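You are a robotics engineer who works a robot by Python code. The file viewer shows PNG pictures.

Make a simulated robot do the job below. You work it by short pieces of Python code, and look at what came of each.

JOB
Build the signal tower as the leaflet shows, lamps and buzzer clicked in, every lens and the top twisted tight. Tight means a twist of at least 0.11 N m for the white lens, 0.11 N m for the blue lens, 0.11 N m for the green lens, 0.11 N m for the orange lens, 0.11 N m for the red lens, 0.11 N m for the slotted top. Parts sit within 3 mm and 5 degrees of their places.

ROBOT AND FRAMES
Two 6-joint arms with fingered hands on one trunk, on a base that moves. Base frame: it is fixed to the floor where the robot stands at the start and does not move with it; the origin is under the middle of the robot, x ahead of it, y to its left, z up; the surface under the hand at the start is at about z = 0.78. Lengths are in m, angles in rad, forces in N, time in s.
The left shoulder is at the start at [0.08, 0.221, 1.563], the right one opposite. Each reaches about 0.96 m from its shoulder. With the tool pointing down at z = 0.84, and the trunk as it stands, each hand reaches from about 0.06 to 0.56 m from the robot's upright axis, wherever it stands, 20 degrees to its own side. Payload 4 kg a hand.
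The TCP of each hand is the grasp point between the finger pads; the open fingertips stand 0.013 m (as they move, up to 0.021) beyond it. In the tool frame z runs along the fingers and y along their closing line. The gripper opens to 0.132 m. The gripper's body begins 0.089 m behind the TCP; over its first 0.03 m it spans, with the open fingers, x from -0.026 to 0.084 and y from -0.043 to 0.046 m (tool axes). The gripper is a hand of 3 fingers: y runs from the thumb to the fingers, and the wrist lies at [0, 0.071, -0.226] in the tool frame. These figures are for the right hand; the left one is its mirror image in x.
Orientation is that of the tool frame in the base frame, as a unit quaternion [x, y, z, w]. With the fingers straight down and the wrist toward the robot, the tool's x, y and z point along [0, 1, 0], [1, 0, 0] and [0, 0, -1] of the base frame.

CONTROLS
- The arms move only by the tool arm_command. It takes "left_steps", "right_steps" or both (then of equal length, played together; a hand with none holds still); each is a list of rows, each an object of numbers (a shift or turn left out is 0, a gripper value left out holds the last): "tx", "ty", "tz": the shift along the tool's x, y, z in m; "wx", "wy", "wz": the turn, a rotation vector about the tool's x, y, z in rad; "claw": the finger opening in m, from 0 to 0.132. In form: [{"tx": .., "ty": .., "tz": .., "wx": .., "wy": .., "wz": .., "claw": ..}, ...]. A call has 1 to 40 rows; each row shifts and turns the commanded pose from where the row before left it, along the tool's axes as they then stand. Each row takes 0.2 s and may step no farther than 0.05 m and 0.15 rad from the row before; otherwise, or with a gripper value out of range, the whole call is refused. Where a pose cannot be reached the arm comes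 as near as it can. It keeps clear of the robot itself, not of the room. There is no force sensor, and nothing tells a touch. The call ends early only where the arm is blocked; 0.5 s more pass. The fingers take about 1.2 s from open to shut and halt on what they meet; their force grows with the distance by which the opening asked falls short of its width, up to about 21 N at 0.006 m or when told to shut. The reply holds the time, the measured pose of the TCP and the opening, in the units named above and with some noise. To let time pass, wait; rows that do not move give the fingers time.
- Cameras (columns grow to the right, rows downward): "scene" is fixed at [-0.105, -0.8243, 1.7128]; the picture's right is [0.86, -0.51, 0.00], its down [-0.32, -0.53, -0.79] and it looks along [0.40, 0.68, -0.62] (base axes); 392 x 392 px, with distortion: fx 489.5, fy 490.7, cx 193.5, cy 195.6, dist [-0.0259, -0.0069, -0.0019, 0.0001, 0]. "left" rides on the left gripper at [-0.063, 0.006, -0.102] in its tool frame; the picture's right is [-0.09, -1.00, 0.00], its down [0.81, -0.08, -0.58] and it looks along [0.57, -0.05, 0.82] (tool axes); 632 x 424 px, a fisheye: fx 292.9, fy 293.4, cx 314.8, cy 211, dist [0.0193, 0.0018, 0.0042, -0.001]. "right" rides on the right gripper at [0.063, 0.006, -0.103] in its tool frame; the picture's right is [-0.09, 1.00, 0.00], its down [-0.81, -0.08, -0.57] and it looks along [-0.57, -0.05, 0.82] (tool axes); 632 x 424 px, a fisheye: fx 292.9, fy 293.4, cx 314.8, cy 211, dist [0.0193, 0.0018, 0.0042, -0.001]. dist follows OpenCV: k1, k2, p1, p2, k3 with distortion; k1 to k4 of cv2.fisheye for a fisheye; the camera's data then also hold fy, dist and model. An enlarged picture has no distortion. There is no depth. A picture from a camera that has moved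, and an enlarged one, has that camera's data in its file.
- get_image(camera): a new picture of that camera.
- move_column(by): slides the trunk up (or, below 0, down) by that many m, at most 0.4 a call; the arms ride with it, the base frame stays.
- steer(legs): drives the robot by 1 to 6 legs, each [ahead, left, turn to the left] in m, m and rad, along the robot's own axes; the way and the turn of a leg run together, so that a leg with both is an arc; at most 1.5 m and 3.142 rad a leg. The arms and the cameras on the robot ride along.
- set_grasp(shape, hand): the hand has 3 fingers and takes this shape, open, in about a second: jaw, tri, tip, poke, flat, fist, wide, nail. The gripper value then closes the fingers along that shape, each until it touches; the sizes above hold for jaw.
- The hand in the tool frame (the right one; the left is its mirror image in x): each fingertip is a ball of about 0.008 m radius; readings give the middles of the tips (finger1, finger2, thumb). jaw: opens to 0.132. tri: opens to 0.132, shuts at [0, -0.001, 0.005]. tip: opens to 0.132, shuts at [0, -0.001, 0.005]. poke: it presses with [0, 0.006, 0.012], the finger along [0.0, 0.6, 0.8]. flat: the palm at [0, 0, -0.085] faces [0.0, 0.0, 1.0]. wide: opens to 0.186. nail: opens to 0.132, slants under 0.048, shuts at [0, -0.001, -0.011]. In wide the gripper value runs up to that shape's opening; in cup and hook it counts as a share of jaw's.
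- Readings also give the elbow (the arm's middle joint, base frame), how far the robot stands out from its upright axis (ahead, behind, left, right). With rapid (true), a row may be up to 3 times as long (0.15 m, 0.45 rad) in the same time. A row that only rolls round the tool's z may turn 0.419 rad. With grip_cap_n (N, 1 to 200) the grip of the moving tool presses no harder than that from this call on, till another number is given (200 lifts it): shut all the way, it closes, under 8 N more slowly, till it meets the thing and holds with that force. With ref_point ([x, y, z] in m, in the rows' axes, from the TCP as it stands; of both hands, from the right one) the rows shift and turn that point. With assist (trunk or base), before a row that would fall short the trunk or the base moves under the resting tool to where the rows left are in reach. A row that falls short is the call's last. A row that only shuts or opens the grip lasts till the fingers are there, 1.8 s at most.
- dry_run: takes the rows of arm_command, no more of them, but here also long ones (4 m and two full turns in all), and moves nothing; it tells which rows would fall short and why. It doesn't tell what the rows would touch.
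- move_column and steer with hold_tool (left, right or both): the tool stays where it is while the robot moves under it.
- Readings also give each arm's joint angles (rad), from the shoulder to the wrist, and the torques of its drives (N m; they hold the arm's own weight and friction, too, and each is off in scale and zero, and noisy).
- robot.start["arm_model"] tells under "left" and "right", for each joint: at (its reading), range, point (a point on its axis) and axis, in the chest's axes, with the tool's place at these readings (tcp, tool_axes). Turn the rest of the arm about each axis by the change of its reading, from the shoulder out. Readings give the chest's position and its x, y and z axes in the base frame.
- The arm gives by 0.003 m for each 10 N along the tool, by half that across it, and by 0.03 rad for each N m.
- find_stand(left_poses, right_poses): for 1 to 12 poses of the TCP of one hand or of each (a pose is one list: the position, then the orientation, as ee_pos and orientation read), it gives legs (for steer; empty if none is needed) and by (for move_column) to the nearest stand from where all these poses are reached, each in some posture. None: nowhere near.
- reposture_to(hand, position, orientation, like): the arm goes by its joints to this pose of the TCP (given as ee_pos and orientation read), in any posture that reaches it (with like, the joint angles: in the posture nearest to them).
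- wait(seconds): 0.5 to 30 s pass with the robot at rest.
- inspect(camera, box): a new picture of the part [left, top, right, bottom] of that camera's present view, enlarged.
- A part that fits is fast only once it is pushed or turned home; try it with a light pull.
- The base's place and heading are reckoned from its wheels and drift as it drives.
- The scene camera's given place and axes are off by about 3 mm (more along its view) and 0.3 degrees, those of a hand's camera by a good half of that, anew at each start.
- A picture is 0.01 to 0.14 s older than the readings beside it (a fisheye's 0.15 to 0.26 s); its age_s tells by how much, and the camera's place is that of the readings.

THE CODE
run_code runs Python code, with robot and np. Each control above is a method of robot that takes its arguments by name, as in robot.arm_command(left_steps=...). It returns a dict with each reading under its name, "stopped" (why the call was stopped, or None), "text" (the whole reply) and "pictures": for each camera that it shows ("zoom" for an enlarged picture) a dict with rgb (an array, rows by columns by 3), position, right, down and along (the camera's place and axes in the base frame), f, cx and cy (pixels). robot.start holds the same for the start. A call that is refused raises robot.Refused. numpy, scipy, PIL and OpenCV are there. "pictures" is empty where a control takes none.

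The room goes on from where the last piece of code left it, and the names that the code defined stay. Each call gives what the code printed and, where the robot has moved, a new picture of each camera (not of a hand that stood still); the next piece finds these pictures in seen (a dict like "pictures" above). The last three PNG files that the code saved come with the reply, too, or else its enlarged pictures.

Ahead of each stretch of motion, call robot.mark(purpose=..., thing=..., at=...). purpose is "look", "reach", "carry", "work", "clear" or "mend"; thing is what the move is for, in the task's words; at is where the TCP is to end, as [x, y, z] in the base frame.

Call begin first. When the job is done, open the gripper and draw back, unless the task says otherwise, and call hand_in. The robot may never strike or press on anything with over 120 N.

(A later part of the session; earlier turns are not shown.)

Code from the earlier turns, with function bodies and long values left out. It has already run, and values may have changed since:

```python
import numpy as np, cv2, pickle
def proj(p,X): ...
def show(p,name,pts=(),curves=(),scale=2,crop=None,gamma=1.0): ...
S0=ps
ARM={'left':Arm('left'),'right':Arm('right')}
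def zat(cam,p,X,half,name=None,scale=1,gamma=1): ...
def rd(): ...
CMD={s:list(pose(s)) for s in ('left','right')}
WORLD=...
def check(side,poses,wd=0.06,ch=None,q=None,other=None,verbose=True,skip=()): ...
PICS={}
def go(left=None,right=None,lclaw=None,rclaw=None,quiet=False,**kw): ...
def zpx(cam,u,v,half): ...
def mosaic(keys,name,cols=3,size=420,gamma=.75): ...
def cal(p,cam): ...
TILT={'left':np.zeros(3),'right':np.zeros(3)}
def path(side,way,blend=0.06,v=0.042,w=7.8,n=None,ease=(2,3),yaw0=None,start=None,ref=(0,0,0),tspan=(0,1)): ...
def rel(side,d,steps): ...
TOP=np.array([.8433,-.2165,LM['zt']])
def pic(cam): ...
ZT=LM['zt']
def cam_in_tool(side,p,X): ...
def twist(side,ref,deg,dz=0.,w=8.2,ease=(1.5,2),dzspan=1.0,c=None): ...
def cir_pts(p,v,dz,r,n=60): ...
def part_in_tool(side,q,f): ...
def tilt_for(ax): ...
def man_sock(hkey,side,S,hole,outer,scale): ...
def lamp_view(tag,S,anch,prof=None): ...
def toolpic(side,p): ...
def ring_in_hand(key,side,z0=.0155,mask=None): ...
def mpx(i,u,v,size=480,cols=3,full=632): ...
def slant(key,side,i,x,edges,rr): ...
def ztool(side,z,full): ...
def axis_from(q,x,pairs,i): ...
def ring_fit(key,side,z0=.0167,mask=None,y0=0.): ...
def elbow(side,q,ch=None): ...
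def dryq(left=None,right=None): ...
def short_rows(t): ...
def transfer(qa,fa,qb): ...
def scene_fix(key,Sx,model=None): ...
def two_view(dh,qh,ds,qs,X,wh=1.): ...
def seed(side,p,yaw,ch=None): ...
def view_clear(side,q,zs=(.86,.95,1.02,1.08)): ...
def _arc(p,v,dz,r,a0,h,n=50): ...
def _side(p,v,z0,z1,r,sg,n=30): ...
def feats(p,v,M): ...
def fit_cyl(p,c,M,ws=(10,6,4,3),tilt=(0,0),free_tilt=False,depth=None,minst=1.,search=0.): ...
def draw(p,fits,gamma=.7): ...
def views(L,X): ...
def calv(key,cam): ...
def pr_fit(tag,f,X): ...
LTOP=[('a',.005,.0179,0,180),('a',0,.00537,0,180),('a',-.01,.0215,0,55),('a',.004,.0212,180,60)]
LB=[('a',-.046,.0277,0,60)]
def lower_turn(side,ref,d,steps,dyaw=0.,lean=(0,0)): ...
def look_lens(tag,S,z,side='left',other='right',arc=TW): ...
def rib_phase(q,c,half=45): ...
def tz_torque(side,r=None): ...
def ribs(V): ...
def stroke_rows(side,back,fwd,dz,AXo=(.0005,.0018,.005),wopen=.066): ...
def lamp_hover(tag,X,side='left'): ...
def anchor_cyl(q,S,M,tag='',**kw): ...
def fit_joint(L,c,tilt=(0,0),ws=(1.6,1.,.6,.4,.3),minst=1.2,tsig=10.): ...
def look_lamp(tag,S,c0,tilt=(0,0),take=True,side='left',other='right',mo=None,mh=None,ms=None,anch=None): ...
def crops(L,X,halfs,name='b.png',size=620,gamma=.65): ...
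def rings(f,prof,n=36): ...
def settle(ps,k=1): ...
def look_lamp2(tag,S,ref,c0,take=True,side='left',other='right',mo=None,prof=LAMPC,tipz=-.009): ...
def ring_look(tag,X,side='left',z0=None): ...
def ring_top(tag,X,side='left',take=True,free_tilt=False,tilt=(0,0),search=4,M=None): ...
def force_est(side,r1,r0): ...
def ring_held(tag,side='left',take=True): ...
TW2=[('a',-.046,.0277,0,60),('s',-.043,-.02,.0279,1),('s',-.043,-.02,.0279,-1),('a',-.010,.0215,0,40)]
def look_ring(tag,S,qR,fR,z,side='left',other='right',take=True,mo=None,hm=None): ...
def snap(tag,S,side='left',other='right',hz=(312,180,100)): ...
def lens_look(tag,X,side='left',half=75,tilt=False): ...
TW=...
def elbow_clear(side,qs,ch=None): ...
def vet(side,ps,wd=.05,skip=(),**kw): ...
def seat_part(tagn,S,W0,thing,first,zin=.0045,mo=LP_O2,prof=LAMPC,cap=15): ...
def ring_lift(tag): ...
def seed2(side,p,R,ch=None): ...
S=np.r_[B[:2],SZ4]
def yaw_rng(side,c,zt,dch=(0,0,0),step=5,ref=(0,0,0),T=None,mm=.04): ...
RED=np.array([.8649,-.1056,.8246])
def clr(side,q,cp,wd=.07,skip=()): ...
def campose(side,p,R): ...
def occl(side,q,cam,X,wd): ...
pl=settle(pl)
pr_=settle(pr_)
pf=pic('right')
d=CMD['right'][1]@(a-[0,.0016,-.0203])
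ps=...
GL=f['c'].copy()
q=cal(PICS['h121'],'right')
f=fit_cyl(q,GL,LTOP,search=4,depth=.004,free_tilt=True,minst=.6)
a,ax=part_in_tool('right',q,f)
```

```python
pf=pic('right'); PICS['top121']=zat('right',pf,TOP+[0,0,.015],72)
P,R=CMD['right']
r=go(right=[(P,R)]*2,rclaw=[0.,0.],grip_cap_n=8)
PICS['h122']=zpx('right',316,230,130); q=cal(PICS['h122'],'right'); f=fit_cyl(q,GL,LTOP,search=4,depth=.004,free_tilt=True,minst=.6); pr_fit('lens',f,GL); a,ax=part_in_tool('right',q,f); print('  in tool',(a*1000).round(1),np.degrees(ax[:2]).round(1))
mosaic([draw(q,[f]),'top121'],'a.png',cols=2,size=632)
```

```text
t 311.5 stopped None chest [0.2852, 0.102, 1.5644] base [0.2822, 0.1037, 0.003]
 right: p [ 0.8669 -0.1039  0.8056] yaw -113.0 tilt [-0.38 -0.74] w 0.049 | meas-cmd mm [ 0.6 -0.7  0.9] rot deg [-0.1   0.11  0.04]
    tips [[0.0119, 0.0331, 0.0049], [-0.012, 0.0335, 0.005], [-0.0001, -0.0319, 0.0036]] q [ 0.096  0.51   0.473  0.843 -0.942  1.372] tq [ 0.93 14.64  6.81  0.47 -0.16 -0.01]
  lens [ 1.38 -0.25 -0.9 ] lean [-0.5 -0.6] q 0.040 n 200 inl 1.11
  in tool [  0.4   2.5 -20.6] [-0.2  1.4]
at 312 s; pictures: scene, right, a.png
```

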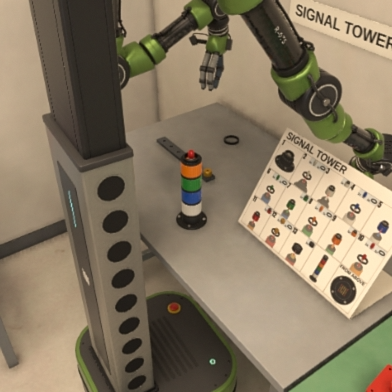

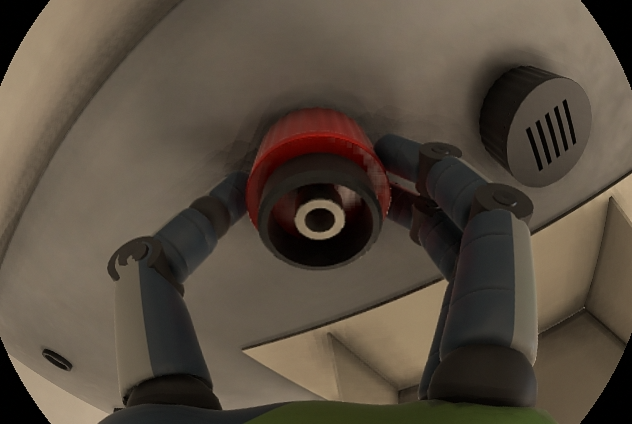

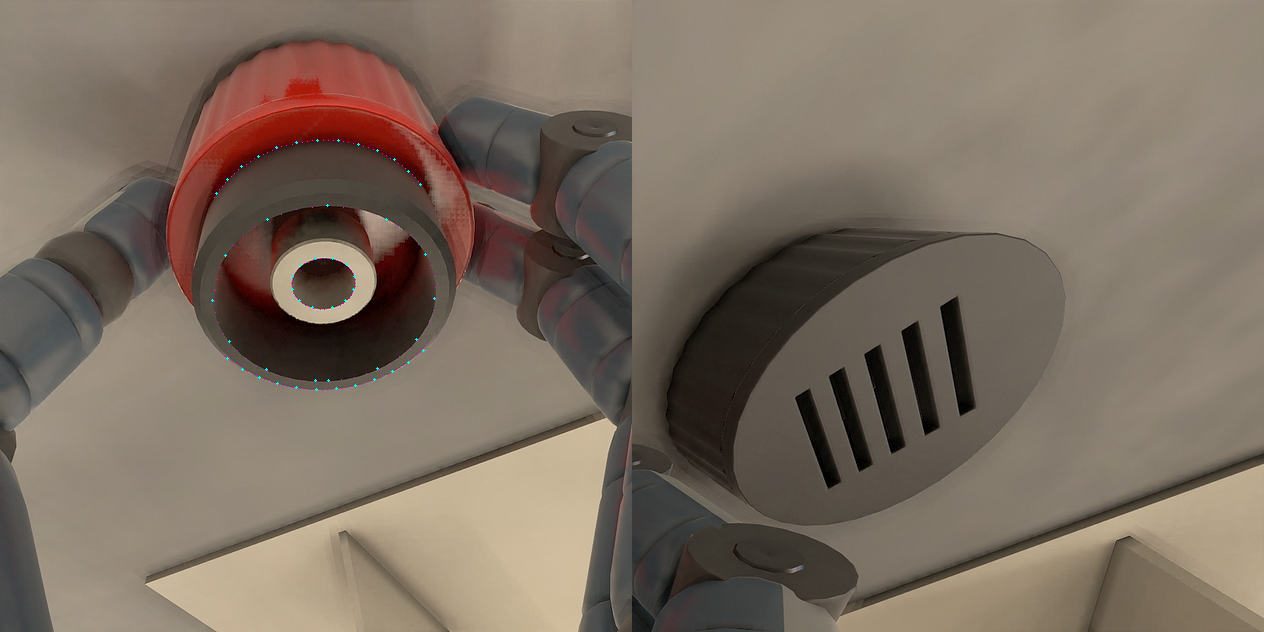

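```python
aL,axL=a.copy(),ax.copy(); REFL=a-ax*.046; TILT['right']=tilt_for(ax); print(REFL,np.degrees(TILT['right']))
P,R=CMD['right']; c=P+R@REFL; A=S+np.array([-.001,.001,-.001])
way=[(c[0]-.004,c[1],c[2]+.10,-113),(.80,-.085,1.075,-108),(.64,.0,1.078,-85),(A[0]+.004,A[1]-.003,A[2]+.040,-34),(A[0],A[1],A[2]+.011,-29)]
ps=settle(path('right',way,blend=[.06,.05,.06,.016],v=.04,ease=(3,5),ref=REFL))
print(vet('right',ps,wd=.05,skip=('red','tower')))
qs=check('right',ps,wd=.05,verbose=False)
for (p_,R_),q_ in zip(ps,qs): 
    c=p_+R_@REFL; cl=min(np.linalg.norm(WORLD['leaf']-(c+[0,0,h]),axis=1).min() for h in (0,.02,.04))-.028
    print(((c-S)*1000).round(0),round(cl,3),ARM['right'].margin(q_).min().round(2),end=' | ')
```

```text
[0.0006 0.0013 0.0254] [-1.4466 -0.2133 -0.    ]
right: n=25 ikerr 0.0000 margin 0.074 (5, 15) maxdq 0.22 qend [-1.   -0.36  2.21  0.7  -1.83  1.7 ] {'leaf': (0.019, 'fore', 0), 'wall': (0.022, 'cam', 0), 'top': (0.042, 'finger', 0)}
   elbow (0.093, 15) dry True 
True
[ 428. -216. -210.] 0.093 0.47 | [ 427. -216. -191.] 0.093 0.67 | [ 426. -215. -159.] 0.101 0.86 | [ 421. -214. -121.] 0.117 0.75 | [ 413. -212.  -84.] 0.137 0.64 | [ 403. -209.  -48.] 0.115 0.54 | [ 391. -205.  -12.] 0.094 0.44 | [ 380. -201.   25.] 0.081 0.35 | [ 365. -196.   59.] 0.067 0.26 | [ 336. -182.   79.] 0.046 0.18 | [ 303. -164.   81.] 0.02 0.14 | [ 269. -146.   82.] 0.006 0.11 | [ 236. -129.   82.] 0.017 0.1 | [ 202. -111.   80.] 0.041 0.08 | [170. -93.  76.] 0.066 0.08 | [141. -77.  69.] 0.087 0.07 | [112. -61.  63.] 0.11 0.08 | [ 83. -46.  57.] 0.134 0.09 | [ 54. -30.  50.] 0.159 0.11 | [ 28. -16.  44.] 0.182 0.13 | [ 8. -5. 39.] 0.199 0.14 | [ 1. -1. 25.] 0.199 0.16 | [-0.  1. 14.] 0.196 0.17 | [-1.  1. 10.] 0.195 0.17 | [-1.  1. 10.] 0.195 0.17 |
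at 312 s; pictures: scene
```

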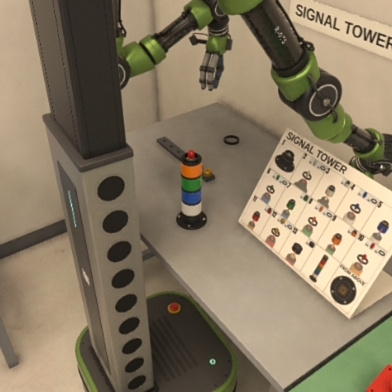

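```python
robot.mark(purpose='carry',thing='red lens',at=list(map(float,ps[-1][0])))
r=go(right=ps,grip_cap_n=8); del WORLD['cyl']['red']
def look_lensR(tag,S,z,take=True,mo=None,mt=None):
    X0=S+[0,0,z]
    if take:
        PICS['h'+tag]=zpx('right',316,205,112); pf=pic('left'); PICS['o'+tag]=zat('left',pf,S+[0,0,.02],48); PICS['s'+tag]=zat('scene',S0,S+[0,0,.015],32)
    ql=calv('h'+tag,'right'); qr=calv('o'+tag,'left')
    tl=fit_cyl(ql,S,[('a',-.002,.0279,0,45)],search=3); ll=fit_cyl(ql,X0,LTOP,search=4,free_tilt=True,depth=.003)
    tr=fit_cyl(qr,S,mt or TW+[('a',-.046,.0277,0,60)],search=4); lr=fit_cyl(qr,X0,mo or LTOP+LB,search=4,free_tilt=True)
    for t,f in (('tl',tl),('ll',ll),('tr',tr),('lr',lr)): pr_fit(t,f,S)
    d=views([(ll['c']-tl['c'],ql,1),(lr['c']-tr['c'],qr,1)],X0); print('  in tool',(cam_in_tool('right',ql,ll['c'])*1000).round(1))
    mosaic([draw(ql,[tl,ll]),'s'+tag,draw(qr,[tr,lr])],'a.png',cols=3,size=632)
    return dict(d=d,ql=ql,qr=qr,ll=ll,lr=lr,tl=tl,tr=tr)
V=look_lensR('123',S,.057)
```

```text
t 317.6 stopped None chest [0.2837, 0.1017, 1.5635] base [0.2822, 0.1037, 0.003]
 right: p [0.4354 0.1113 1.0309] yaw -29.2 tilt [ 1.23 -0.74] w 0.0479 | meas-cmd mm [ 0.4 -0.9  0.3] rot deg [ 0.15 -0.07 -0.17]
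    tips [[0.0119, 0.0331, 0.0049], [-0.012, 0.0335, 0.005], [-0.0001, -0.0319, 0.0036]] q [-0.995 -0.374  2.222  0.698 -1.831  1.695] tq [ 1.48 -0.14  8.25  0.62 -0.09 -0.16]
  tl [ 1.12 -1.22  0.23] lean [0. 0.] q 0.042 n 50 inl 1.00
  ll [-2.45 -0.78 54.43] lean [ 0.1 -0.1] q 0.033 n 200 inl 1.12
  tr [ 0.7  -0.42 -0.06] lean [0. 0.] q 0.090 n 126 inl 0.71
  lr [-1.89  1.73 56.09] lean [-0.2 -0.4] q 0.113 n 231 inl 0.58
views mm [-2.98  1.53 55.84] miss [0.02, 0.02]
  in tool [  0.7   2.1 -20.4]
at 318 s; pictures: scene, right, a.png
```

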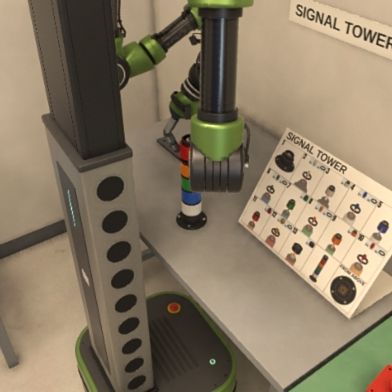

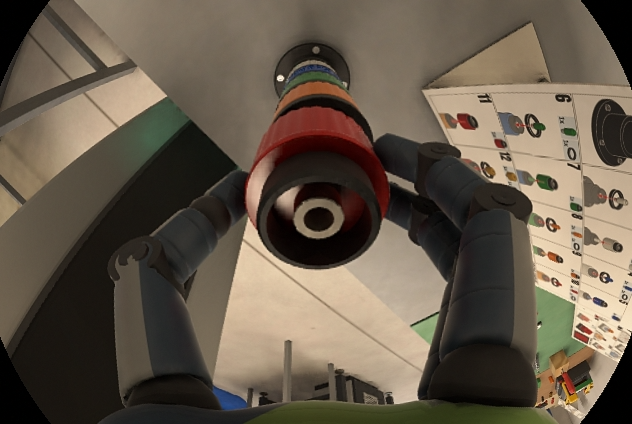

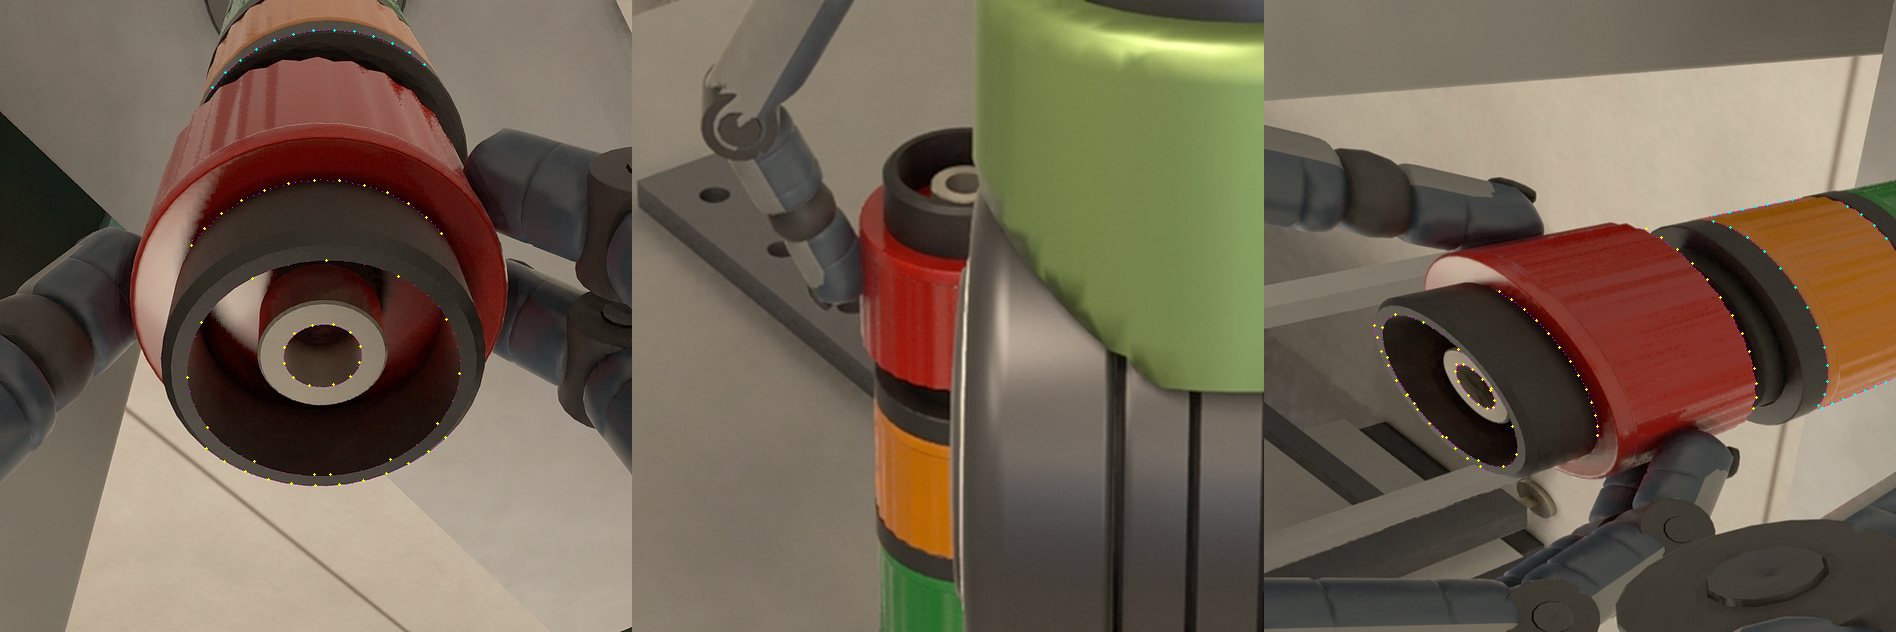

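```python
def look_lensR(tag,S,z,take=True,mo=None,mt=None,mh=None):
    X0=S+[0,0,z]
    if take:
        PICS['h'+tag]=zpx('right',316,195,112); pf=pic('left'); PICS['o'+tag]=zat('left',pf,S+[0,0,.012],48); PICS['s'+tag]=zat('scene',S0,S+[0,0,.015],32)
    ql=calv('h'+tag,'right'); qr=calv('o'+tag,'left')
    tl=fit_cyl(ql,S,[('a',-.010,.0279,0,55)],search=2.5); ll=fit_cyl(ql,X0,mh or LTOP,search=4,free_tilt=True,depth=.003)
    tr=fit_cyl(qr,S,mt or TW+[('a',-.046,.0277,0,60)],search=4); lr=fit_cyl(qr,X0,mo or LTOP+LB,search=4,free_tilt=True)
    for t,f in (('tl',tl),('ll',ll),('tr',tr),('lr',lr)): pr_fit(t,f,S)
    d=views([(ll['c']-tl['c'],ql,1),(lr['c']-tr['c'],qr,1)],X0); print('  in tool',(cam_in_tool('right',ql,ll['c'])*1000).round(1))
    mosaic([draw(ql,[tl,ll]),'s'+tag,draw(qr,[tr,lr])],'a.png',cols=3,size=632)
    return dict(d=d,ql=ql,qr=qr,ll=ll,lr=lr,tl=tl,tr=tr)
V=look_lensR('123',S,.056,take=False)
```

```text
tl [ 1.05 -1.25  0.25] lean [0. 0.] q 0.044 n 45 inl 0.90
  ll [-2.45 -0.78 54.43] lean [ 0.1 -0.1] q 0.034 n 200 inl 1.12
  tr [ 0.7  -0.42 -0.06] lean [0. 0.] q 0.090 n 126 inl 0.71
  lr [-2.1   1.44 55.94] lean [-0.1 -0.3] q 0.107 n 232 inl 0.62
views mm [-2.91  1.62 55.89] miss [0.04, 0.04]
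  in tool [  0.7   2.1 -20.4]
at 318 s; pictures: a.png
```

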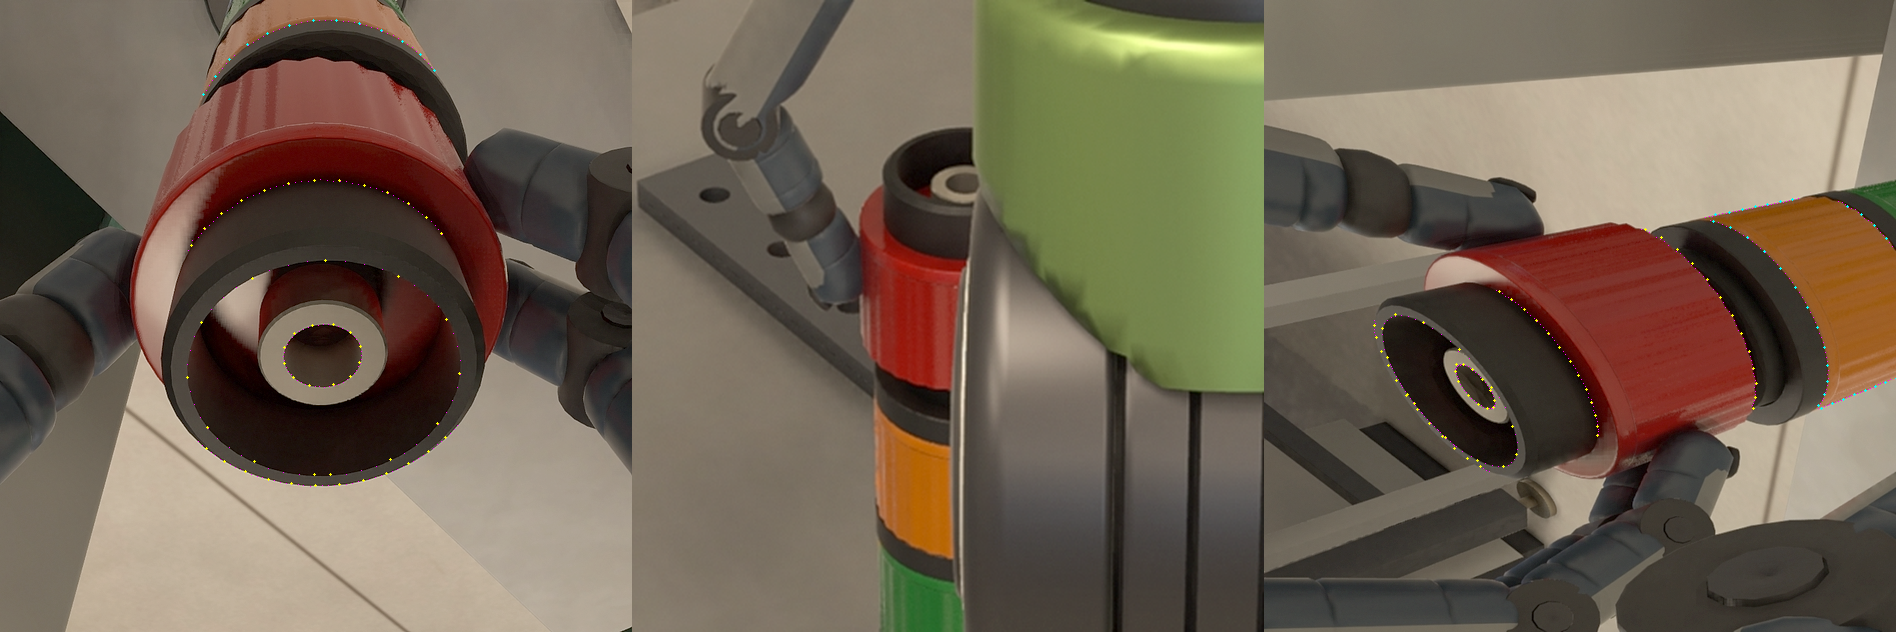

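```python
d=V['d']; r0=rd()
ps=settle(rel('right',[-d[0],-d[1],.046-d[2]],[(.6,.6,.05),(1,1,.22),(1,1,.48),(1,1,.72),(1,1,.9),(1,1,1)]))
robot.mark(purpose='carry',thing='red lens',at=list(map(float,ps[-1][0])))
r=go(right=ps,grip_cap_n=8); force_est('right',r,r0)
V=look_lensR('124',S,.0465); ribs(V)
```

```text
t 319.0 stopped None chest [0.2838, 0.1021, 1.5631] base [0.2822, 0.1038, 0.003]
 right: p [0.4386 0.1107 1.021 ] yaw -29.2 tilt [ 1.19 -0.9 ] w 0.0479 | meas-cmd mm [0.7 0.1 0.3] rot deg [-0.   -0.03 -0.17]
    tips [[0.0119, 0.0331, 0.0049], [-0.0119, 0.0318, 0.0053], [-0.0001, -0.0335, 0.0033]] q [-0.983 -0.377  2.197  0.695 -1.817  1.665] tq [ 0.16 -1.15  6.47  0.11 -0.44  0.03]
dtau [-1.32 -1.01 -1.78 -0.51 -0.35  0.19] per 1 N up [-0.    -0.234 -0.336 -0.063 -0.006  0.   ]
  tl [ 1.52 -0.16 -0.32] lean [0. 0.] q 0.051 n 47 inl 0.92
  ll [ 1.41  0.15 47.35] lean [-0.2 -0.1] q 0.034 n 198 inl 1.11
  tr [ 1.44 -0.83 -0.19] lean [0. 0.] q 0.088 n 138 inl 0.78
  lr [ 1.34 -0.72 46.17] lean [-0.  -0.1] q 0.086 n 233 inl 0.81
views mm [-0.82 -0.89 45.8 ] miss [0.04, 0.04]
  in tool [  1.1   2.  -20.4]
  ribs: in hand 6.65 (amp 0.22) | in the room by hand cam 5.67, by other cam 5.68 (amp 0.22)
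at 319 s; pictures: scene, right, a.png
```

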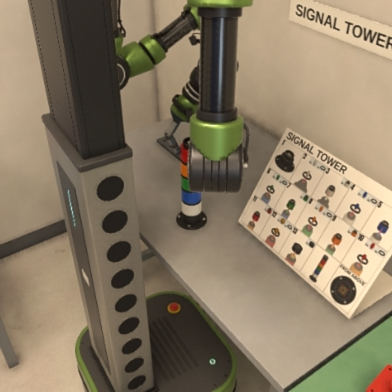

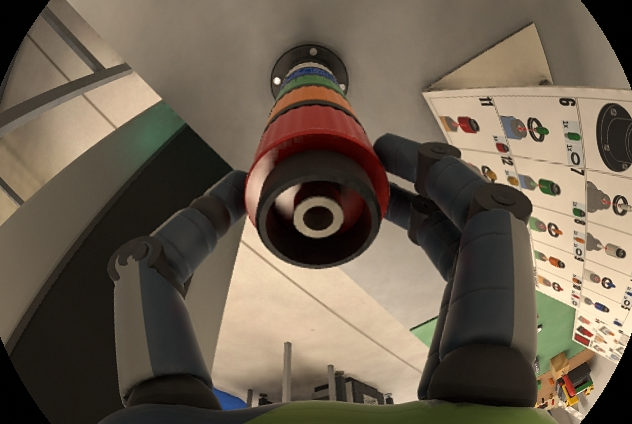

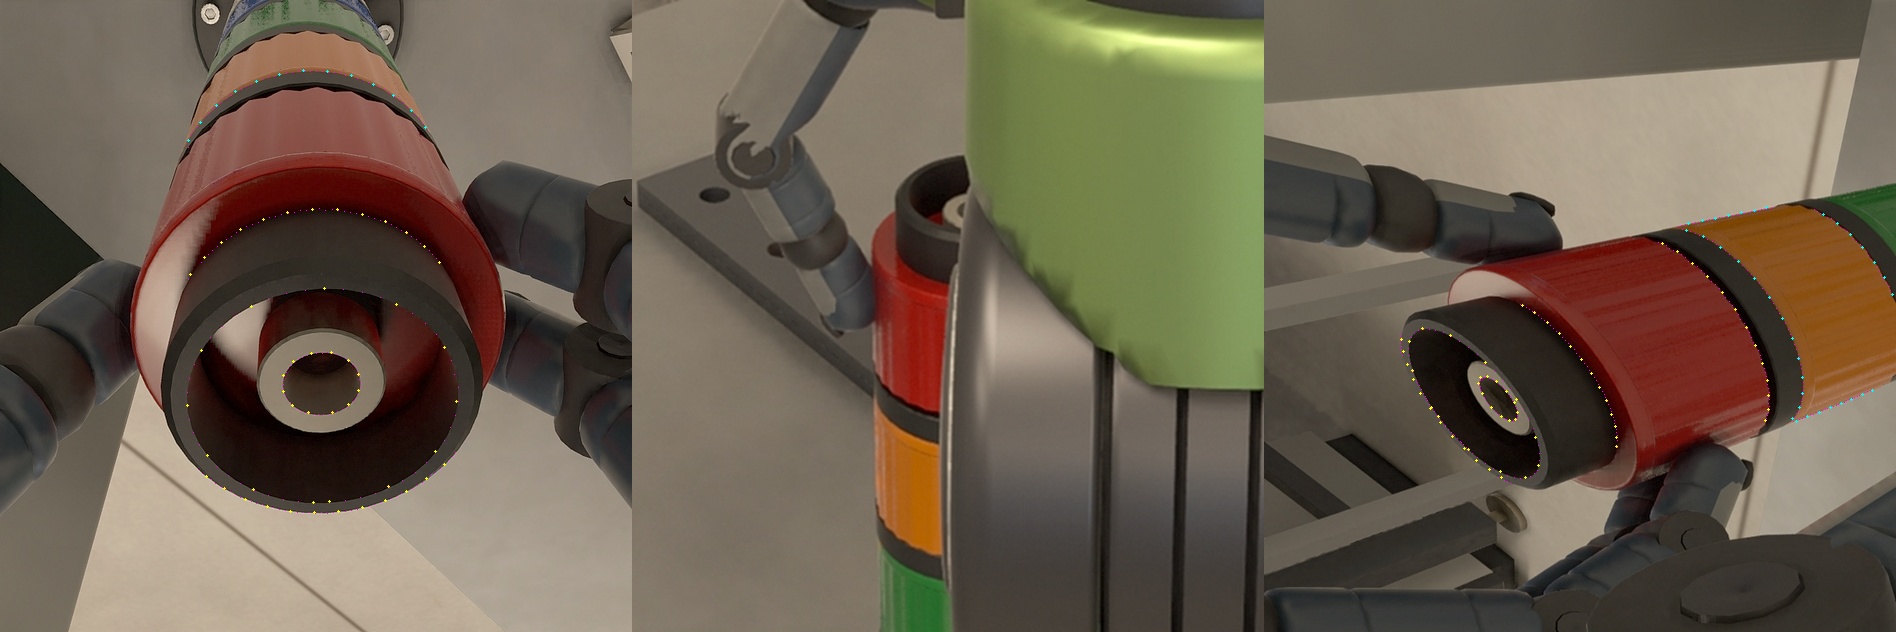

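```python
AX=np.array([.0008,.0016,.005])
ps=settle(twist('right',AX,-66,dz=-.0011)); assert vet('right',ps,wd=.05,skip=('tower',))
robot.mark(purpose='work',thing='red lens',at=list(map(float,ps[-1][0])))
r=go(right=ps,rclaw=[0.]*len(ps),grip_cap_n=200); print(tz_torque('right'))
V=look_lensR('125',S,.0455); ribs(V)
```

```text
right: n=11 ikerr 0.0000 margin 0.213 (5, 0) maxdq 0.17 qend [-1.16 -0.53  2.29  0.23 -1.12  2.78] {}
   elbow (0.145, 0) dry True 
t 321.4 stopped None chest [0.2834, 0.1034, 1.5634] base [0.2822, 0.1037, 0.003]
 right: p [0.4396 0.1112 1.0195] yaw -94.8 tilt [-0.4  -1.36] w 0.0478 | meas-cmd mm [ 0.5 -1.  -0.1] rot deg [0.06 0.07 0.18]
    tips [[0.0118, 0.032, 0.0045], [-0.0122, 0.0302, 0.0043], [-0.0001, -0.031, 0.004]] q [-1.161 -0.548  2.297  0.23  -1.112  2.779] tq [ 0.05 -4.33  7.05 -0.16 -0.12 -0.01]
(array([-0.16, -0.12, -0.01]), array([-0.2 ,  0.23,  0.77]))
  tl [-0.56 -1.7   0.15] lean [0. 0.] q 0.187 n 43 inl 0.62
  ll [ 1.9  -2.02 45.04] lean [-0.1  0.1] q 0.033 n 198 inl 1.11
  tr [ 1.04 -0.09 -0.84] lean [0. 0.] q 0.030 n 138 inl 0.80
  lr [ 0.92 -0.1  44.56] lean [-0.1 -0.1] q 0.084 n 230 inl 0.77
views mm [ 0.91 -0.02 44.78] miss [1.17, 1.17]
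  in tool [  0.9   1.8 -21.2]
  ribs: in hand 7.37 (amp 0.22) | in the room by hand cam 0.38, by other cam 1.29 (amp 0.21)
at 321 s; pictures: scene, right, a.png
```

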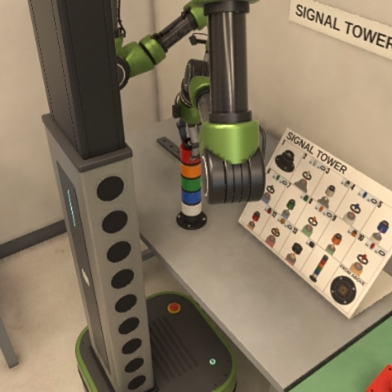

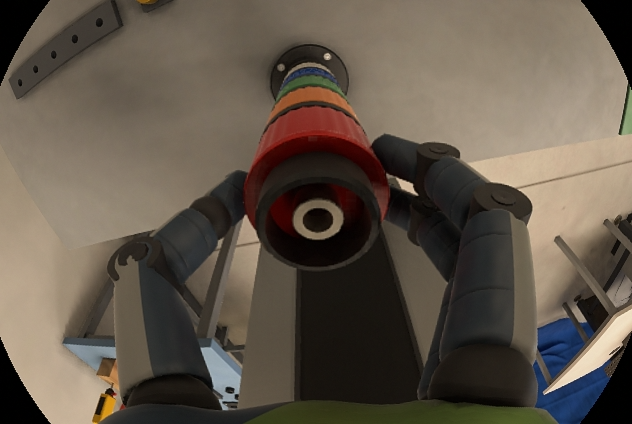

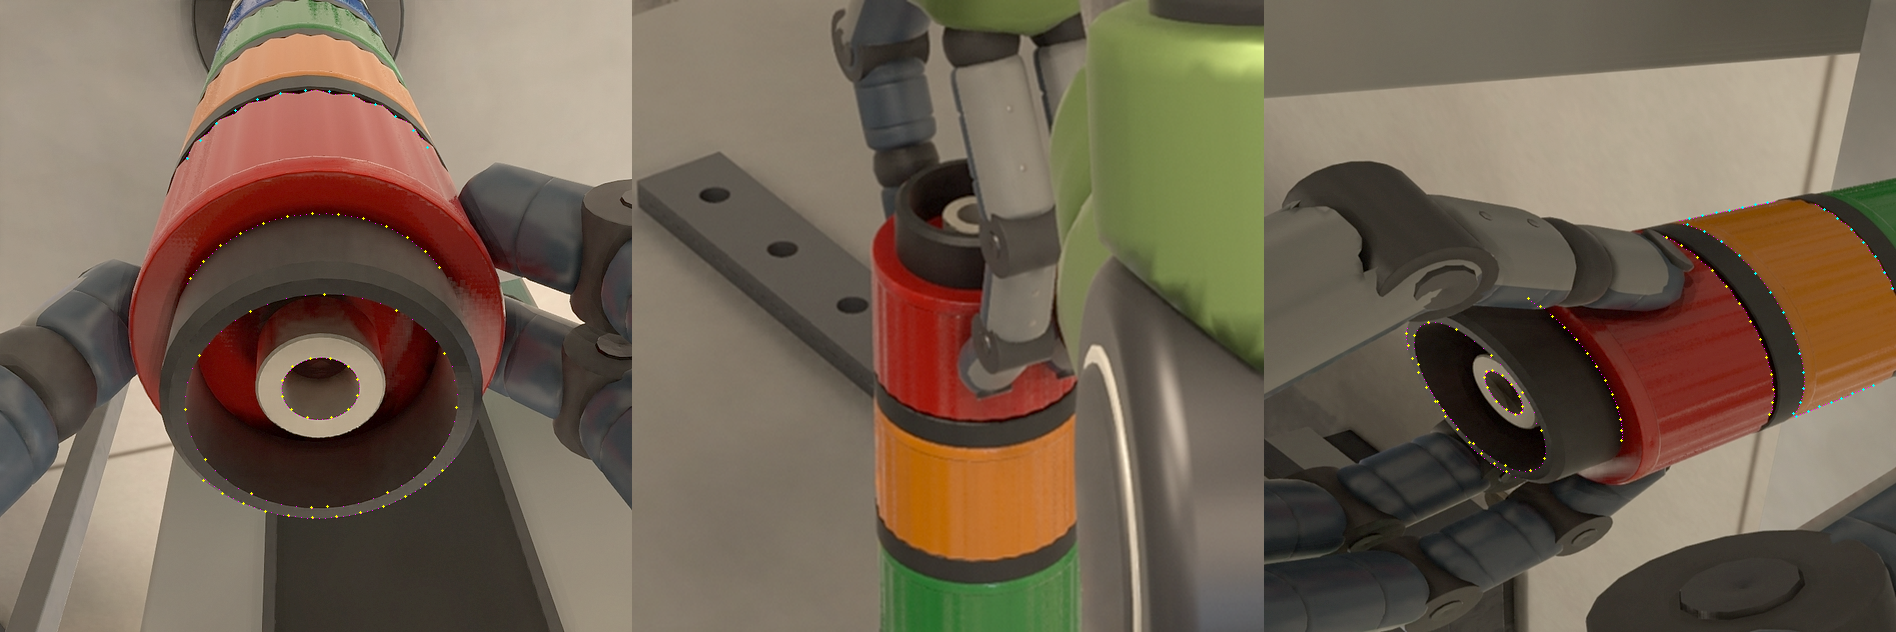

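```python
ps,cl=stroke_rows('right',70,70,-.0011,AXo=(.0008,.0016,.005)); ps=settle(ps); cl=cl+[0.]
assert vet('right',ps,wd=.066,skip=('tower',)); print(len(ps),len(cl))
robot.mark(purpose='work',thing='red lens',at=list(map(float,ps[-1][0])))
r=go(right=ps,rclaw=cl,grip_cap_n=200); print(tz_torque('right'))
V=look_lensR('126',S,.0443); ribs(V)
```

```text
right: n=24 ikerr 0.0000 margin 0.139 (5, 10) maxdq 0.19 qend [-1.15 -0.54  2.29  0.23 -1.12  2.78] {}
   elbow (0.142, 10) dry True 
24 24
t 328.1 stopped None chest [0.2824, 0.1024, 1.5646] base [0.2822, 0.1037, 0.003]
 right: p [0.4381 0.111  1.0163] yaw -95.3 tilt [-0.29 -1.36] w 0.0475 | meas-cmd mm [-1.  -1.2 -2.2] rot deg [ 0.06 -0.05 -0.27]
    tips [[0.0118, 0.032, 0.0045], [-0.012, 0.0298, 0.0049], [0.0002, -0.0333, 0.0026]] q [-1.164 -0.552  2.292  0.227 -1.103  2.789] tq [ 2.08 -1.88 10.37 -1.27  0.65 -0.68]
(array([-1.27,  0.65, -0.68]), array([-0.19,  0.22,  0.77]))
  tl [-0.15 -1.94 -0.07] lean [0. 0.] q 0.183 n 29 inl 0.40
  ll [ 0.04 -1.   42.79] lean [-0.2  0.1] q 0.033 n 198 inl 1.11
  tr [ 1.27 -0.69 -0.22] lean [0. 0.] q 0.073 n 136 inl 0.66
  lr [ 1.16 -0.52 43.83] lean [-0.1 -0.2] q 0.112 n 228 inl 0.71
views mm [ 0.73  0.88 44.24] miss [0.41, 0.41]
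  in tool [  2.8   1.4 -22.3]
  ribs: in hand 9.87 (amp 0.23) | in the room by hand cam 1.98, by other cam 2.53 (amp 0.25)
at 328 s; pictures: scene, a.png
```

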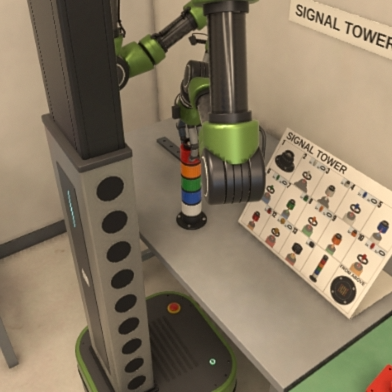

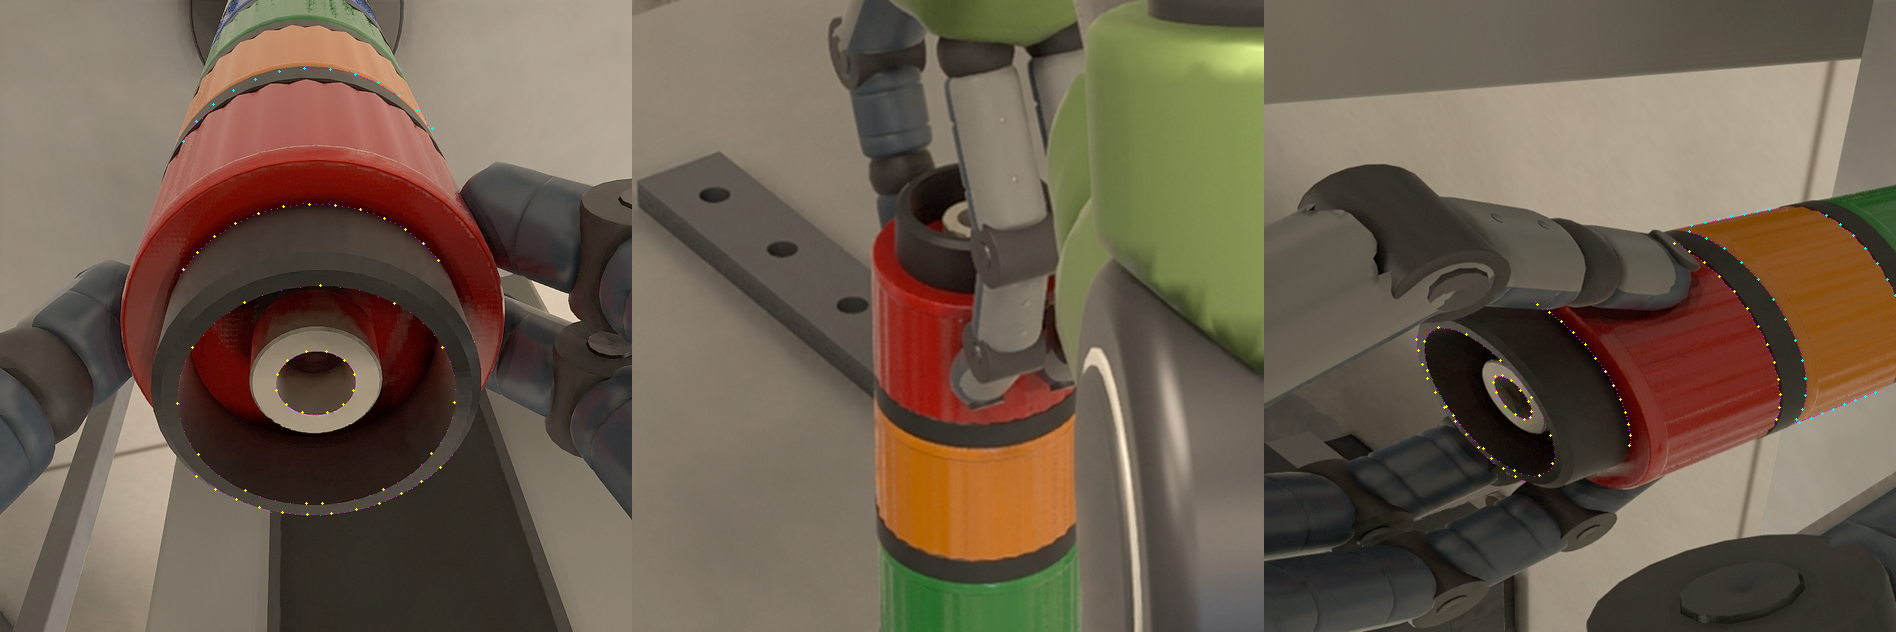

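```python
ps,cl=stroke_rows('right',48,42,-.0002,AXo=(.0008,.0016,.005)); ps=settle(ps); cl=cl+[0.]
assert vet('right',ps,wd=.066,skip=('tower',)); print(len(ps),len(cl))
robot.mark(purpose='work',thing='red lens',at=list(map(float,ps[-1][0])))
r=go(right=ps,rclaw=cl,grip_cap_n=200); print(tz_torque('right'))
V=look_lensR('127',S,.044); ribs(V)
```

```text
right: n=18 ikerr 0.0000 margin 0.228 (6, 0) maxdq 0.17 qend [-1.12 -0.53  2.28  0.32 -1.16  2.63] {}
   elbow (0.153, 8) dry True 
18 18
t 334.2 stopped None chest [0.2856, 0.1021, 1.5632] base [0.2823, 0.1037, 0.003]
 right: p [0.4401 0.1103 1.0165] yaw -87.6 tilt [-0.09 -1.15] w 0.0483 | meas-cmd mm [ 1.1 -1.9 -1.8] rot deg [ 0.31 -0.07  1.41]
    tips [[0.012, 0.031, 0.0046], [-0.0127, 0.0313, 0.005], [0.0002, -0.0333, 0.0026]] q [-1.121 -0.541  2.286  0.332 -1.15   2.604] tq [ 0.92 -3.15  9.23  0.79  0.13  0.87]
(array([0.79, 0.13, 0.87]), array([-0.19,  0.33,  0.77]))
  tl [ 0.15 -1.83 -0.11] lean [0. 0.] q 0.044 n 48 inl 0.96
  ll [ 0.32 -1.96 44.09] lean [ 0.1 -0.1] q 0.034 n 200 inl 1.12
  tr [ 1.3  -0.82 -0.08] lean [0. 0.] q 0.090 n 138 inl 0.78
  lr [ 1.19 -0.71 43.82] lean [-0.1 -0.1] q 0.084 n 241 inl 0.75
views mm [-0.22 -0.11 43.76] miss [0.04, 0.04]
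  in tool [  0.2   1.3 -22.2]
  ribs: in hand 2.44 (amp 0.24) | in the room by hand cam 1.90, by other cam 1.89 (amp 0.29)
at 334 s; pictures: scene, right, a.png
```

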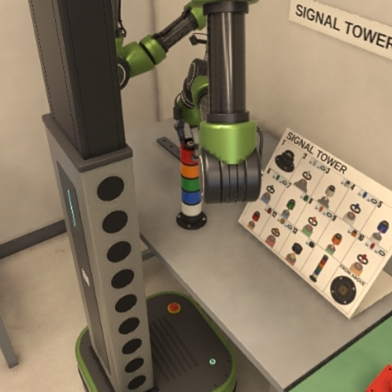

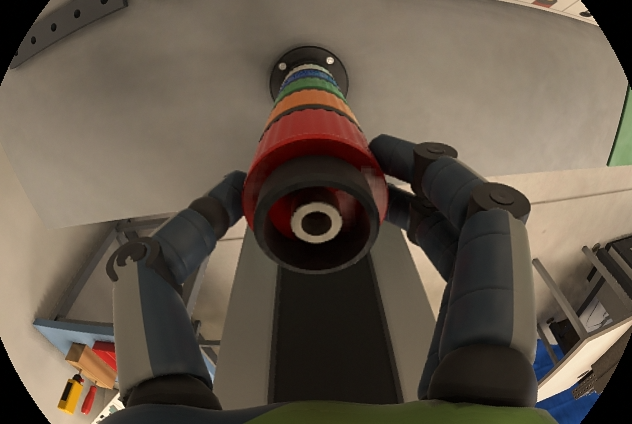

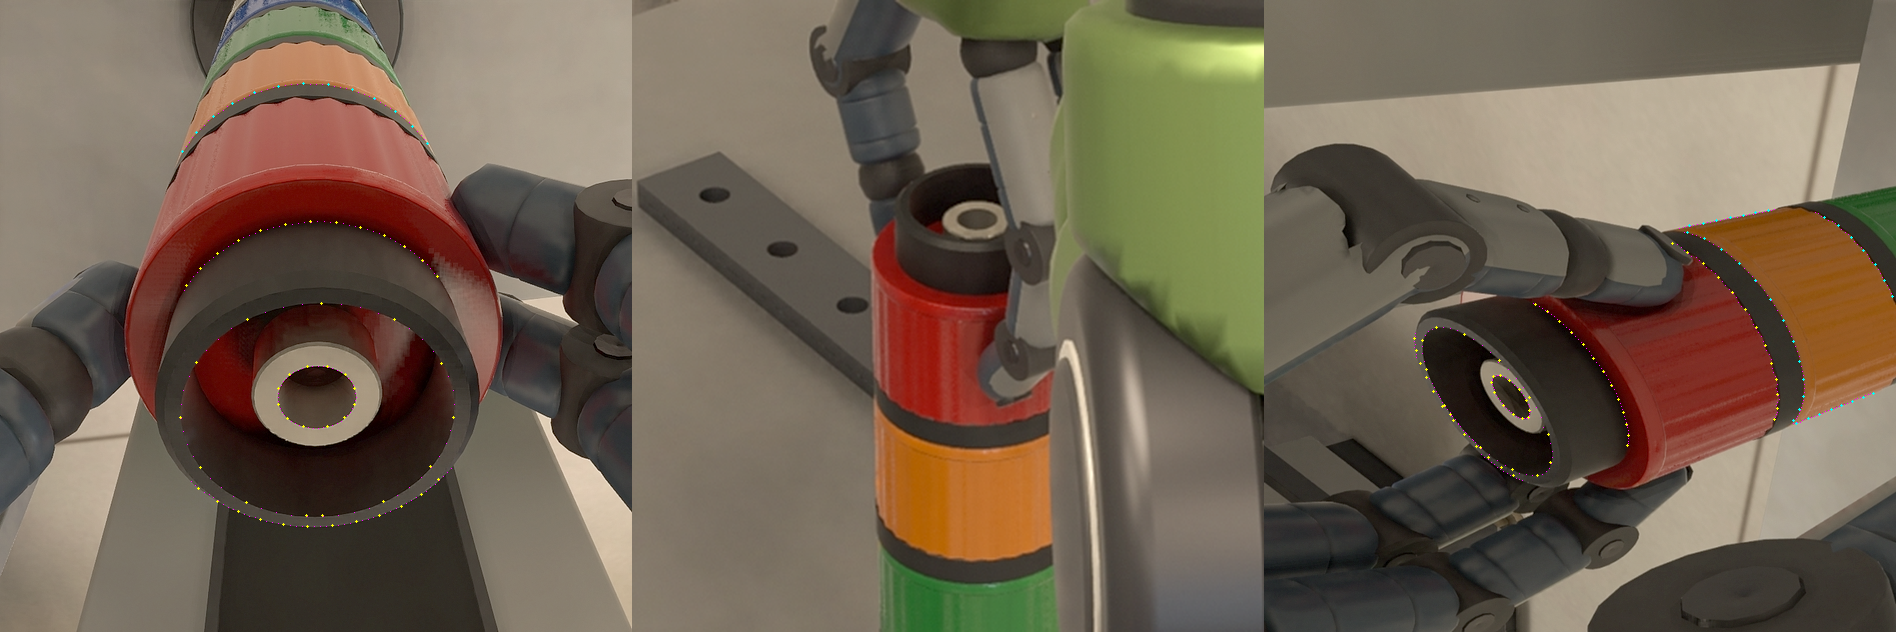

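```python
ps=settle(twist('right',np.array([.0004,.0014,.005]),-6,w=3.5)); assert vet('right',ps,wd=.05,skip=('tower',))
robot.mark(purpose='work',thing='red lens',at=list(map(float,ps[-1][0])))
r=go(right=ps,rclaw=[0.]*len(ps),grip_cap_n=200); print(tz_torque('right'))
V=look_lensR('128',S,.044); ribs(V)
```

```text
right: n=5 ikerr 0.0000 margin 0.213 (6, 3) maxdq 0.06 qend [-1.17 -0.54  2.29  0.22 -1.12  2.79] {}
   elbow (0.193, 0) dry True 
t 335.3 stopped None chest [0.2856, 0.1022, 1.5633] base [0.2822, 0.1037, 0.003]
 right: p [0.4412 0.1113 1.016 ] yaw -93.4 tilt [-0.16 -1.37] w 0.0489 | meas-cmd mm [ 2.1 -0.9 -2.3] rot deg [ 0.06 -0.14  1.56]
    tips [[0.012, 0.031, 0.0046], [-0.0127, 0.0313, 0.005], [0.0002, -0.0333, 0.0026]] q [-1.15  -0.546  2.288  0.251 -1.114  2.738] tq [-0.02 -3.53  8.61  0.86 -0.04  1.29]
(array([ 0.86, -0.04,  1.29]), array([-0.19,  0.25,  0.77]))
  tl [ 1.5  -2.05 -0.91] lean [0. 0.] q 0.042 n 49 inl 0.98
  ll [ 1.35 -2.02 43.25] lean [-0.3  0.2] q 0.033 n 198 inl 1.11
  tr [ 1.03 -0.66 -0.05] lean [0. 0.] q 0.088 n 138 inl 0.76
  lr [ 0.89 -0.52 43.86] lean [-0.1 -0. ] q 0.087 n 232 inl 0.72
views mm [-0.27  0.04 43.9 ] miss [0.08, 0.08]
  in tool [ -0.6   1.4 -22.1]
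  ribs: in hand 5.70 (amp 0.25) | in the room by hand cam 0.01, by other cam 0.08 (amp 0.26)
at 335 s; pictures: scene, right, a.png
```

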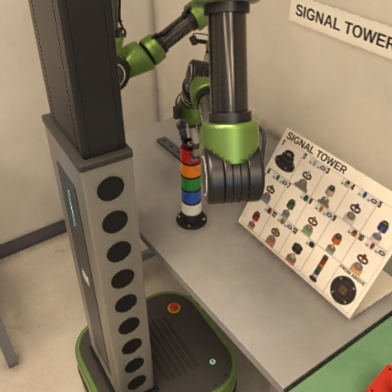

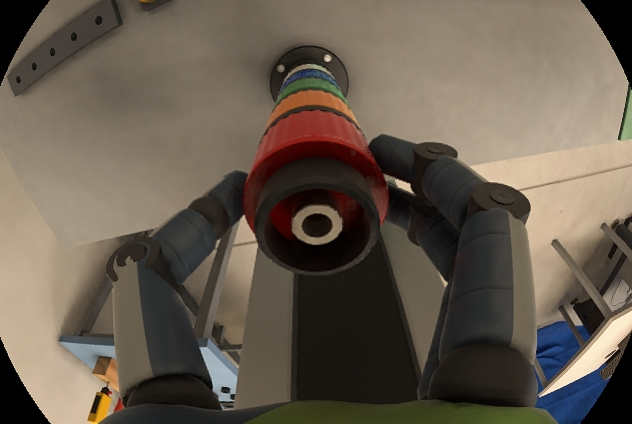

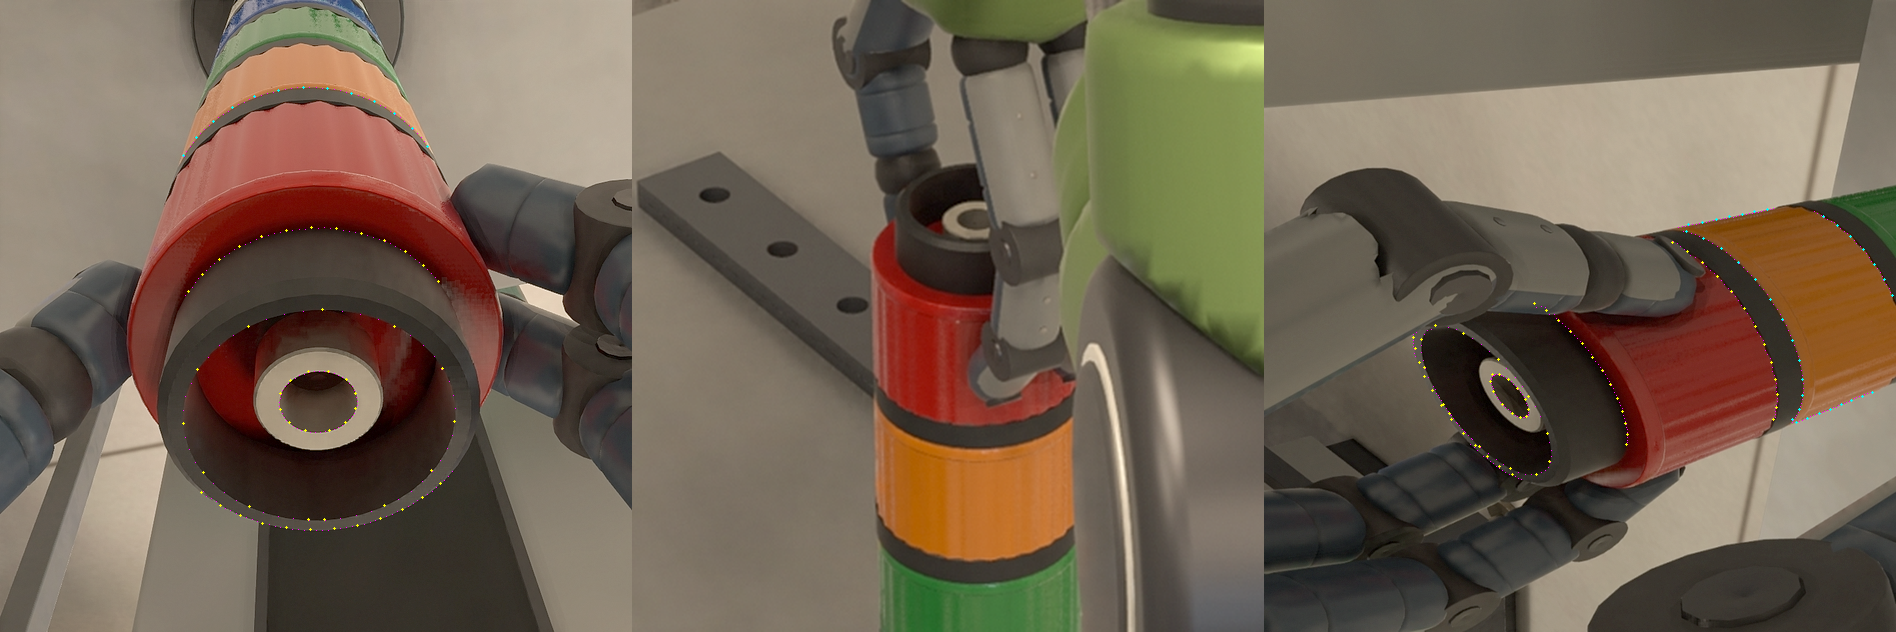

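```python
qs=calv('s120','scene'); a0=anchor_cyl(qs,S,TW2[:3],'scene',search=3,ws=(4,3,2))
qb=calv('buz120','left')
BZ=np.array([.590,.262,ZT+.0142]); print(BZ)
def bprof(h,r,ch_): return [(0,r),(h-ch_,r),(h,r-ch_)]
u,v=proj(qs,BZ+[0,0,.008])[0]; print(u,v)
show(qs,'a.png',crop=(270,240,392,362),scale=8,gamma=.6)
show(qb,'b.png',crop=(150,140,480,490),scale=3,gamma=.7)
print(qs['f'],np.linalg.norm(BZ-qs['position']),qb['f'],np.linalg.norm(BZ-qb['position']))
```

```text
anchor scene [ 1.05 -0.85 -0.29] lean [0. 0.] q 0.124 n 108 inl 0.77
[0.59   0.262  0.7928]
317.33402311836437 283.1124647701546
2998.5 1.5827741520820817 2086.4 0.4030601774119677
at 335 s; pictures: a.png, b.png
```

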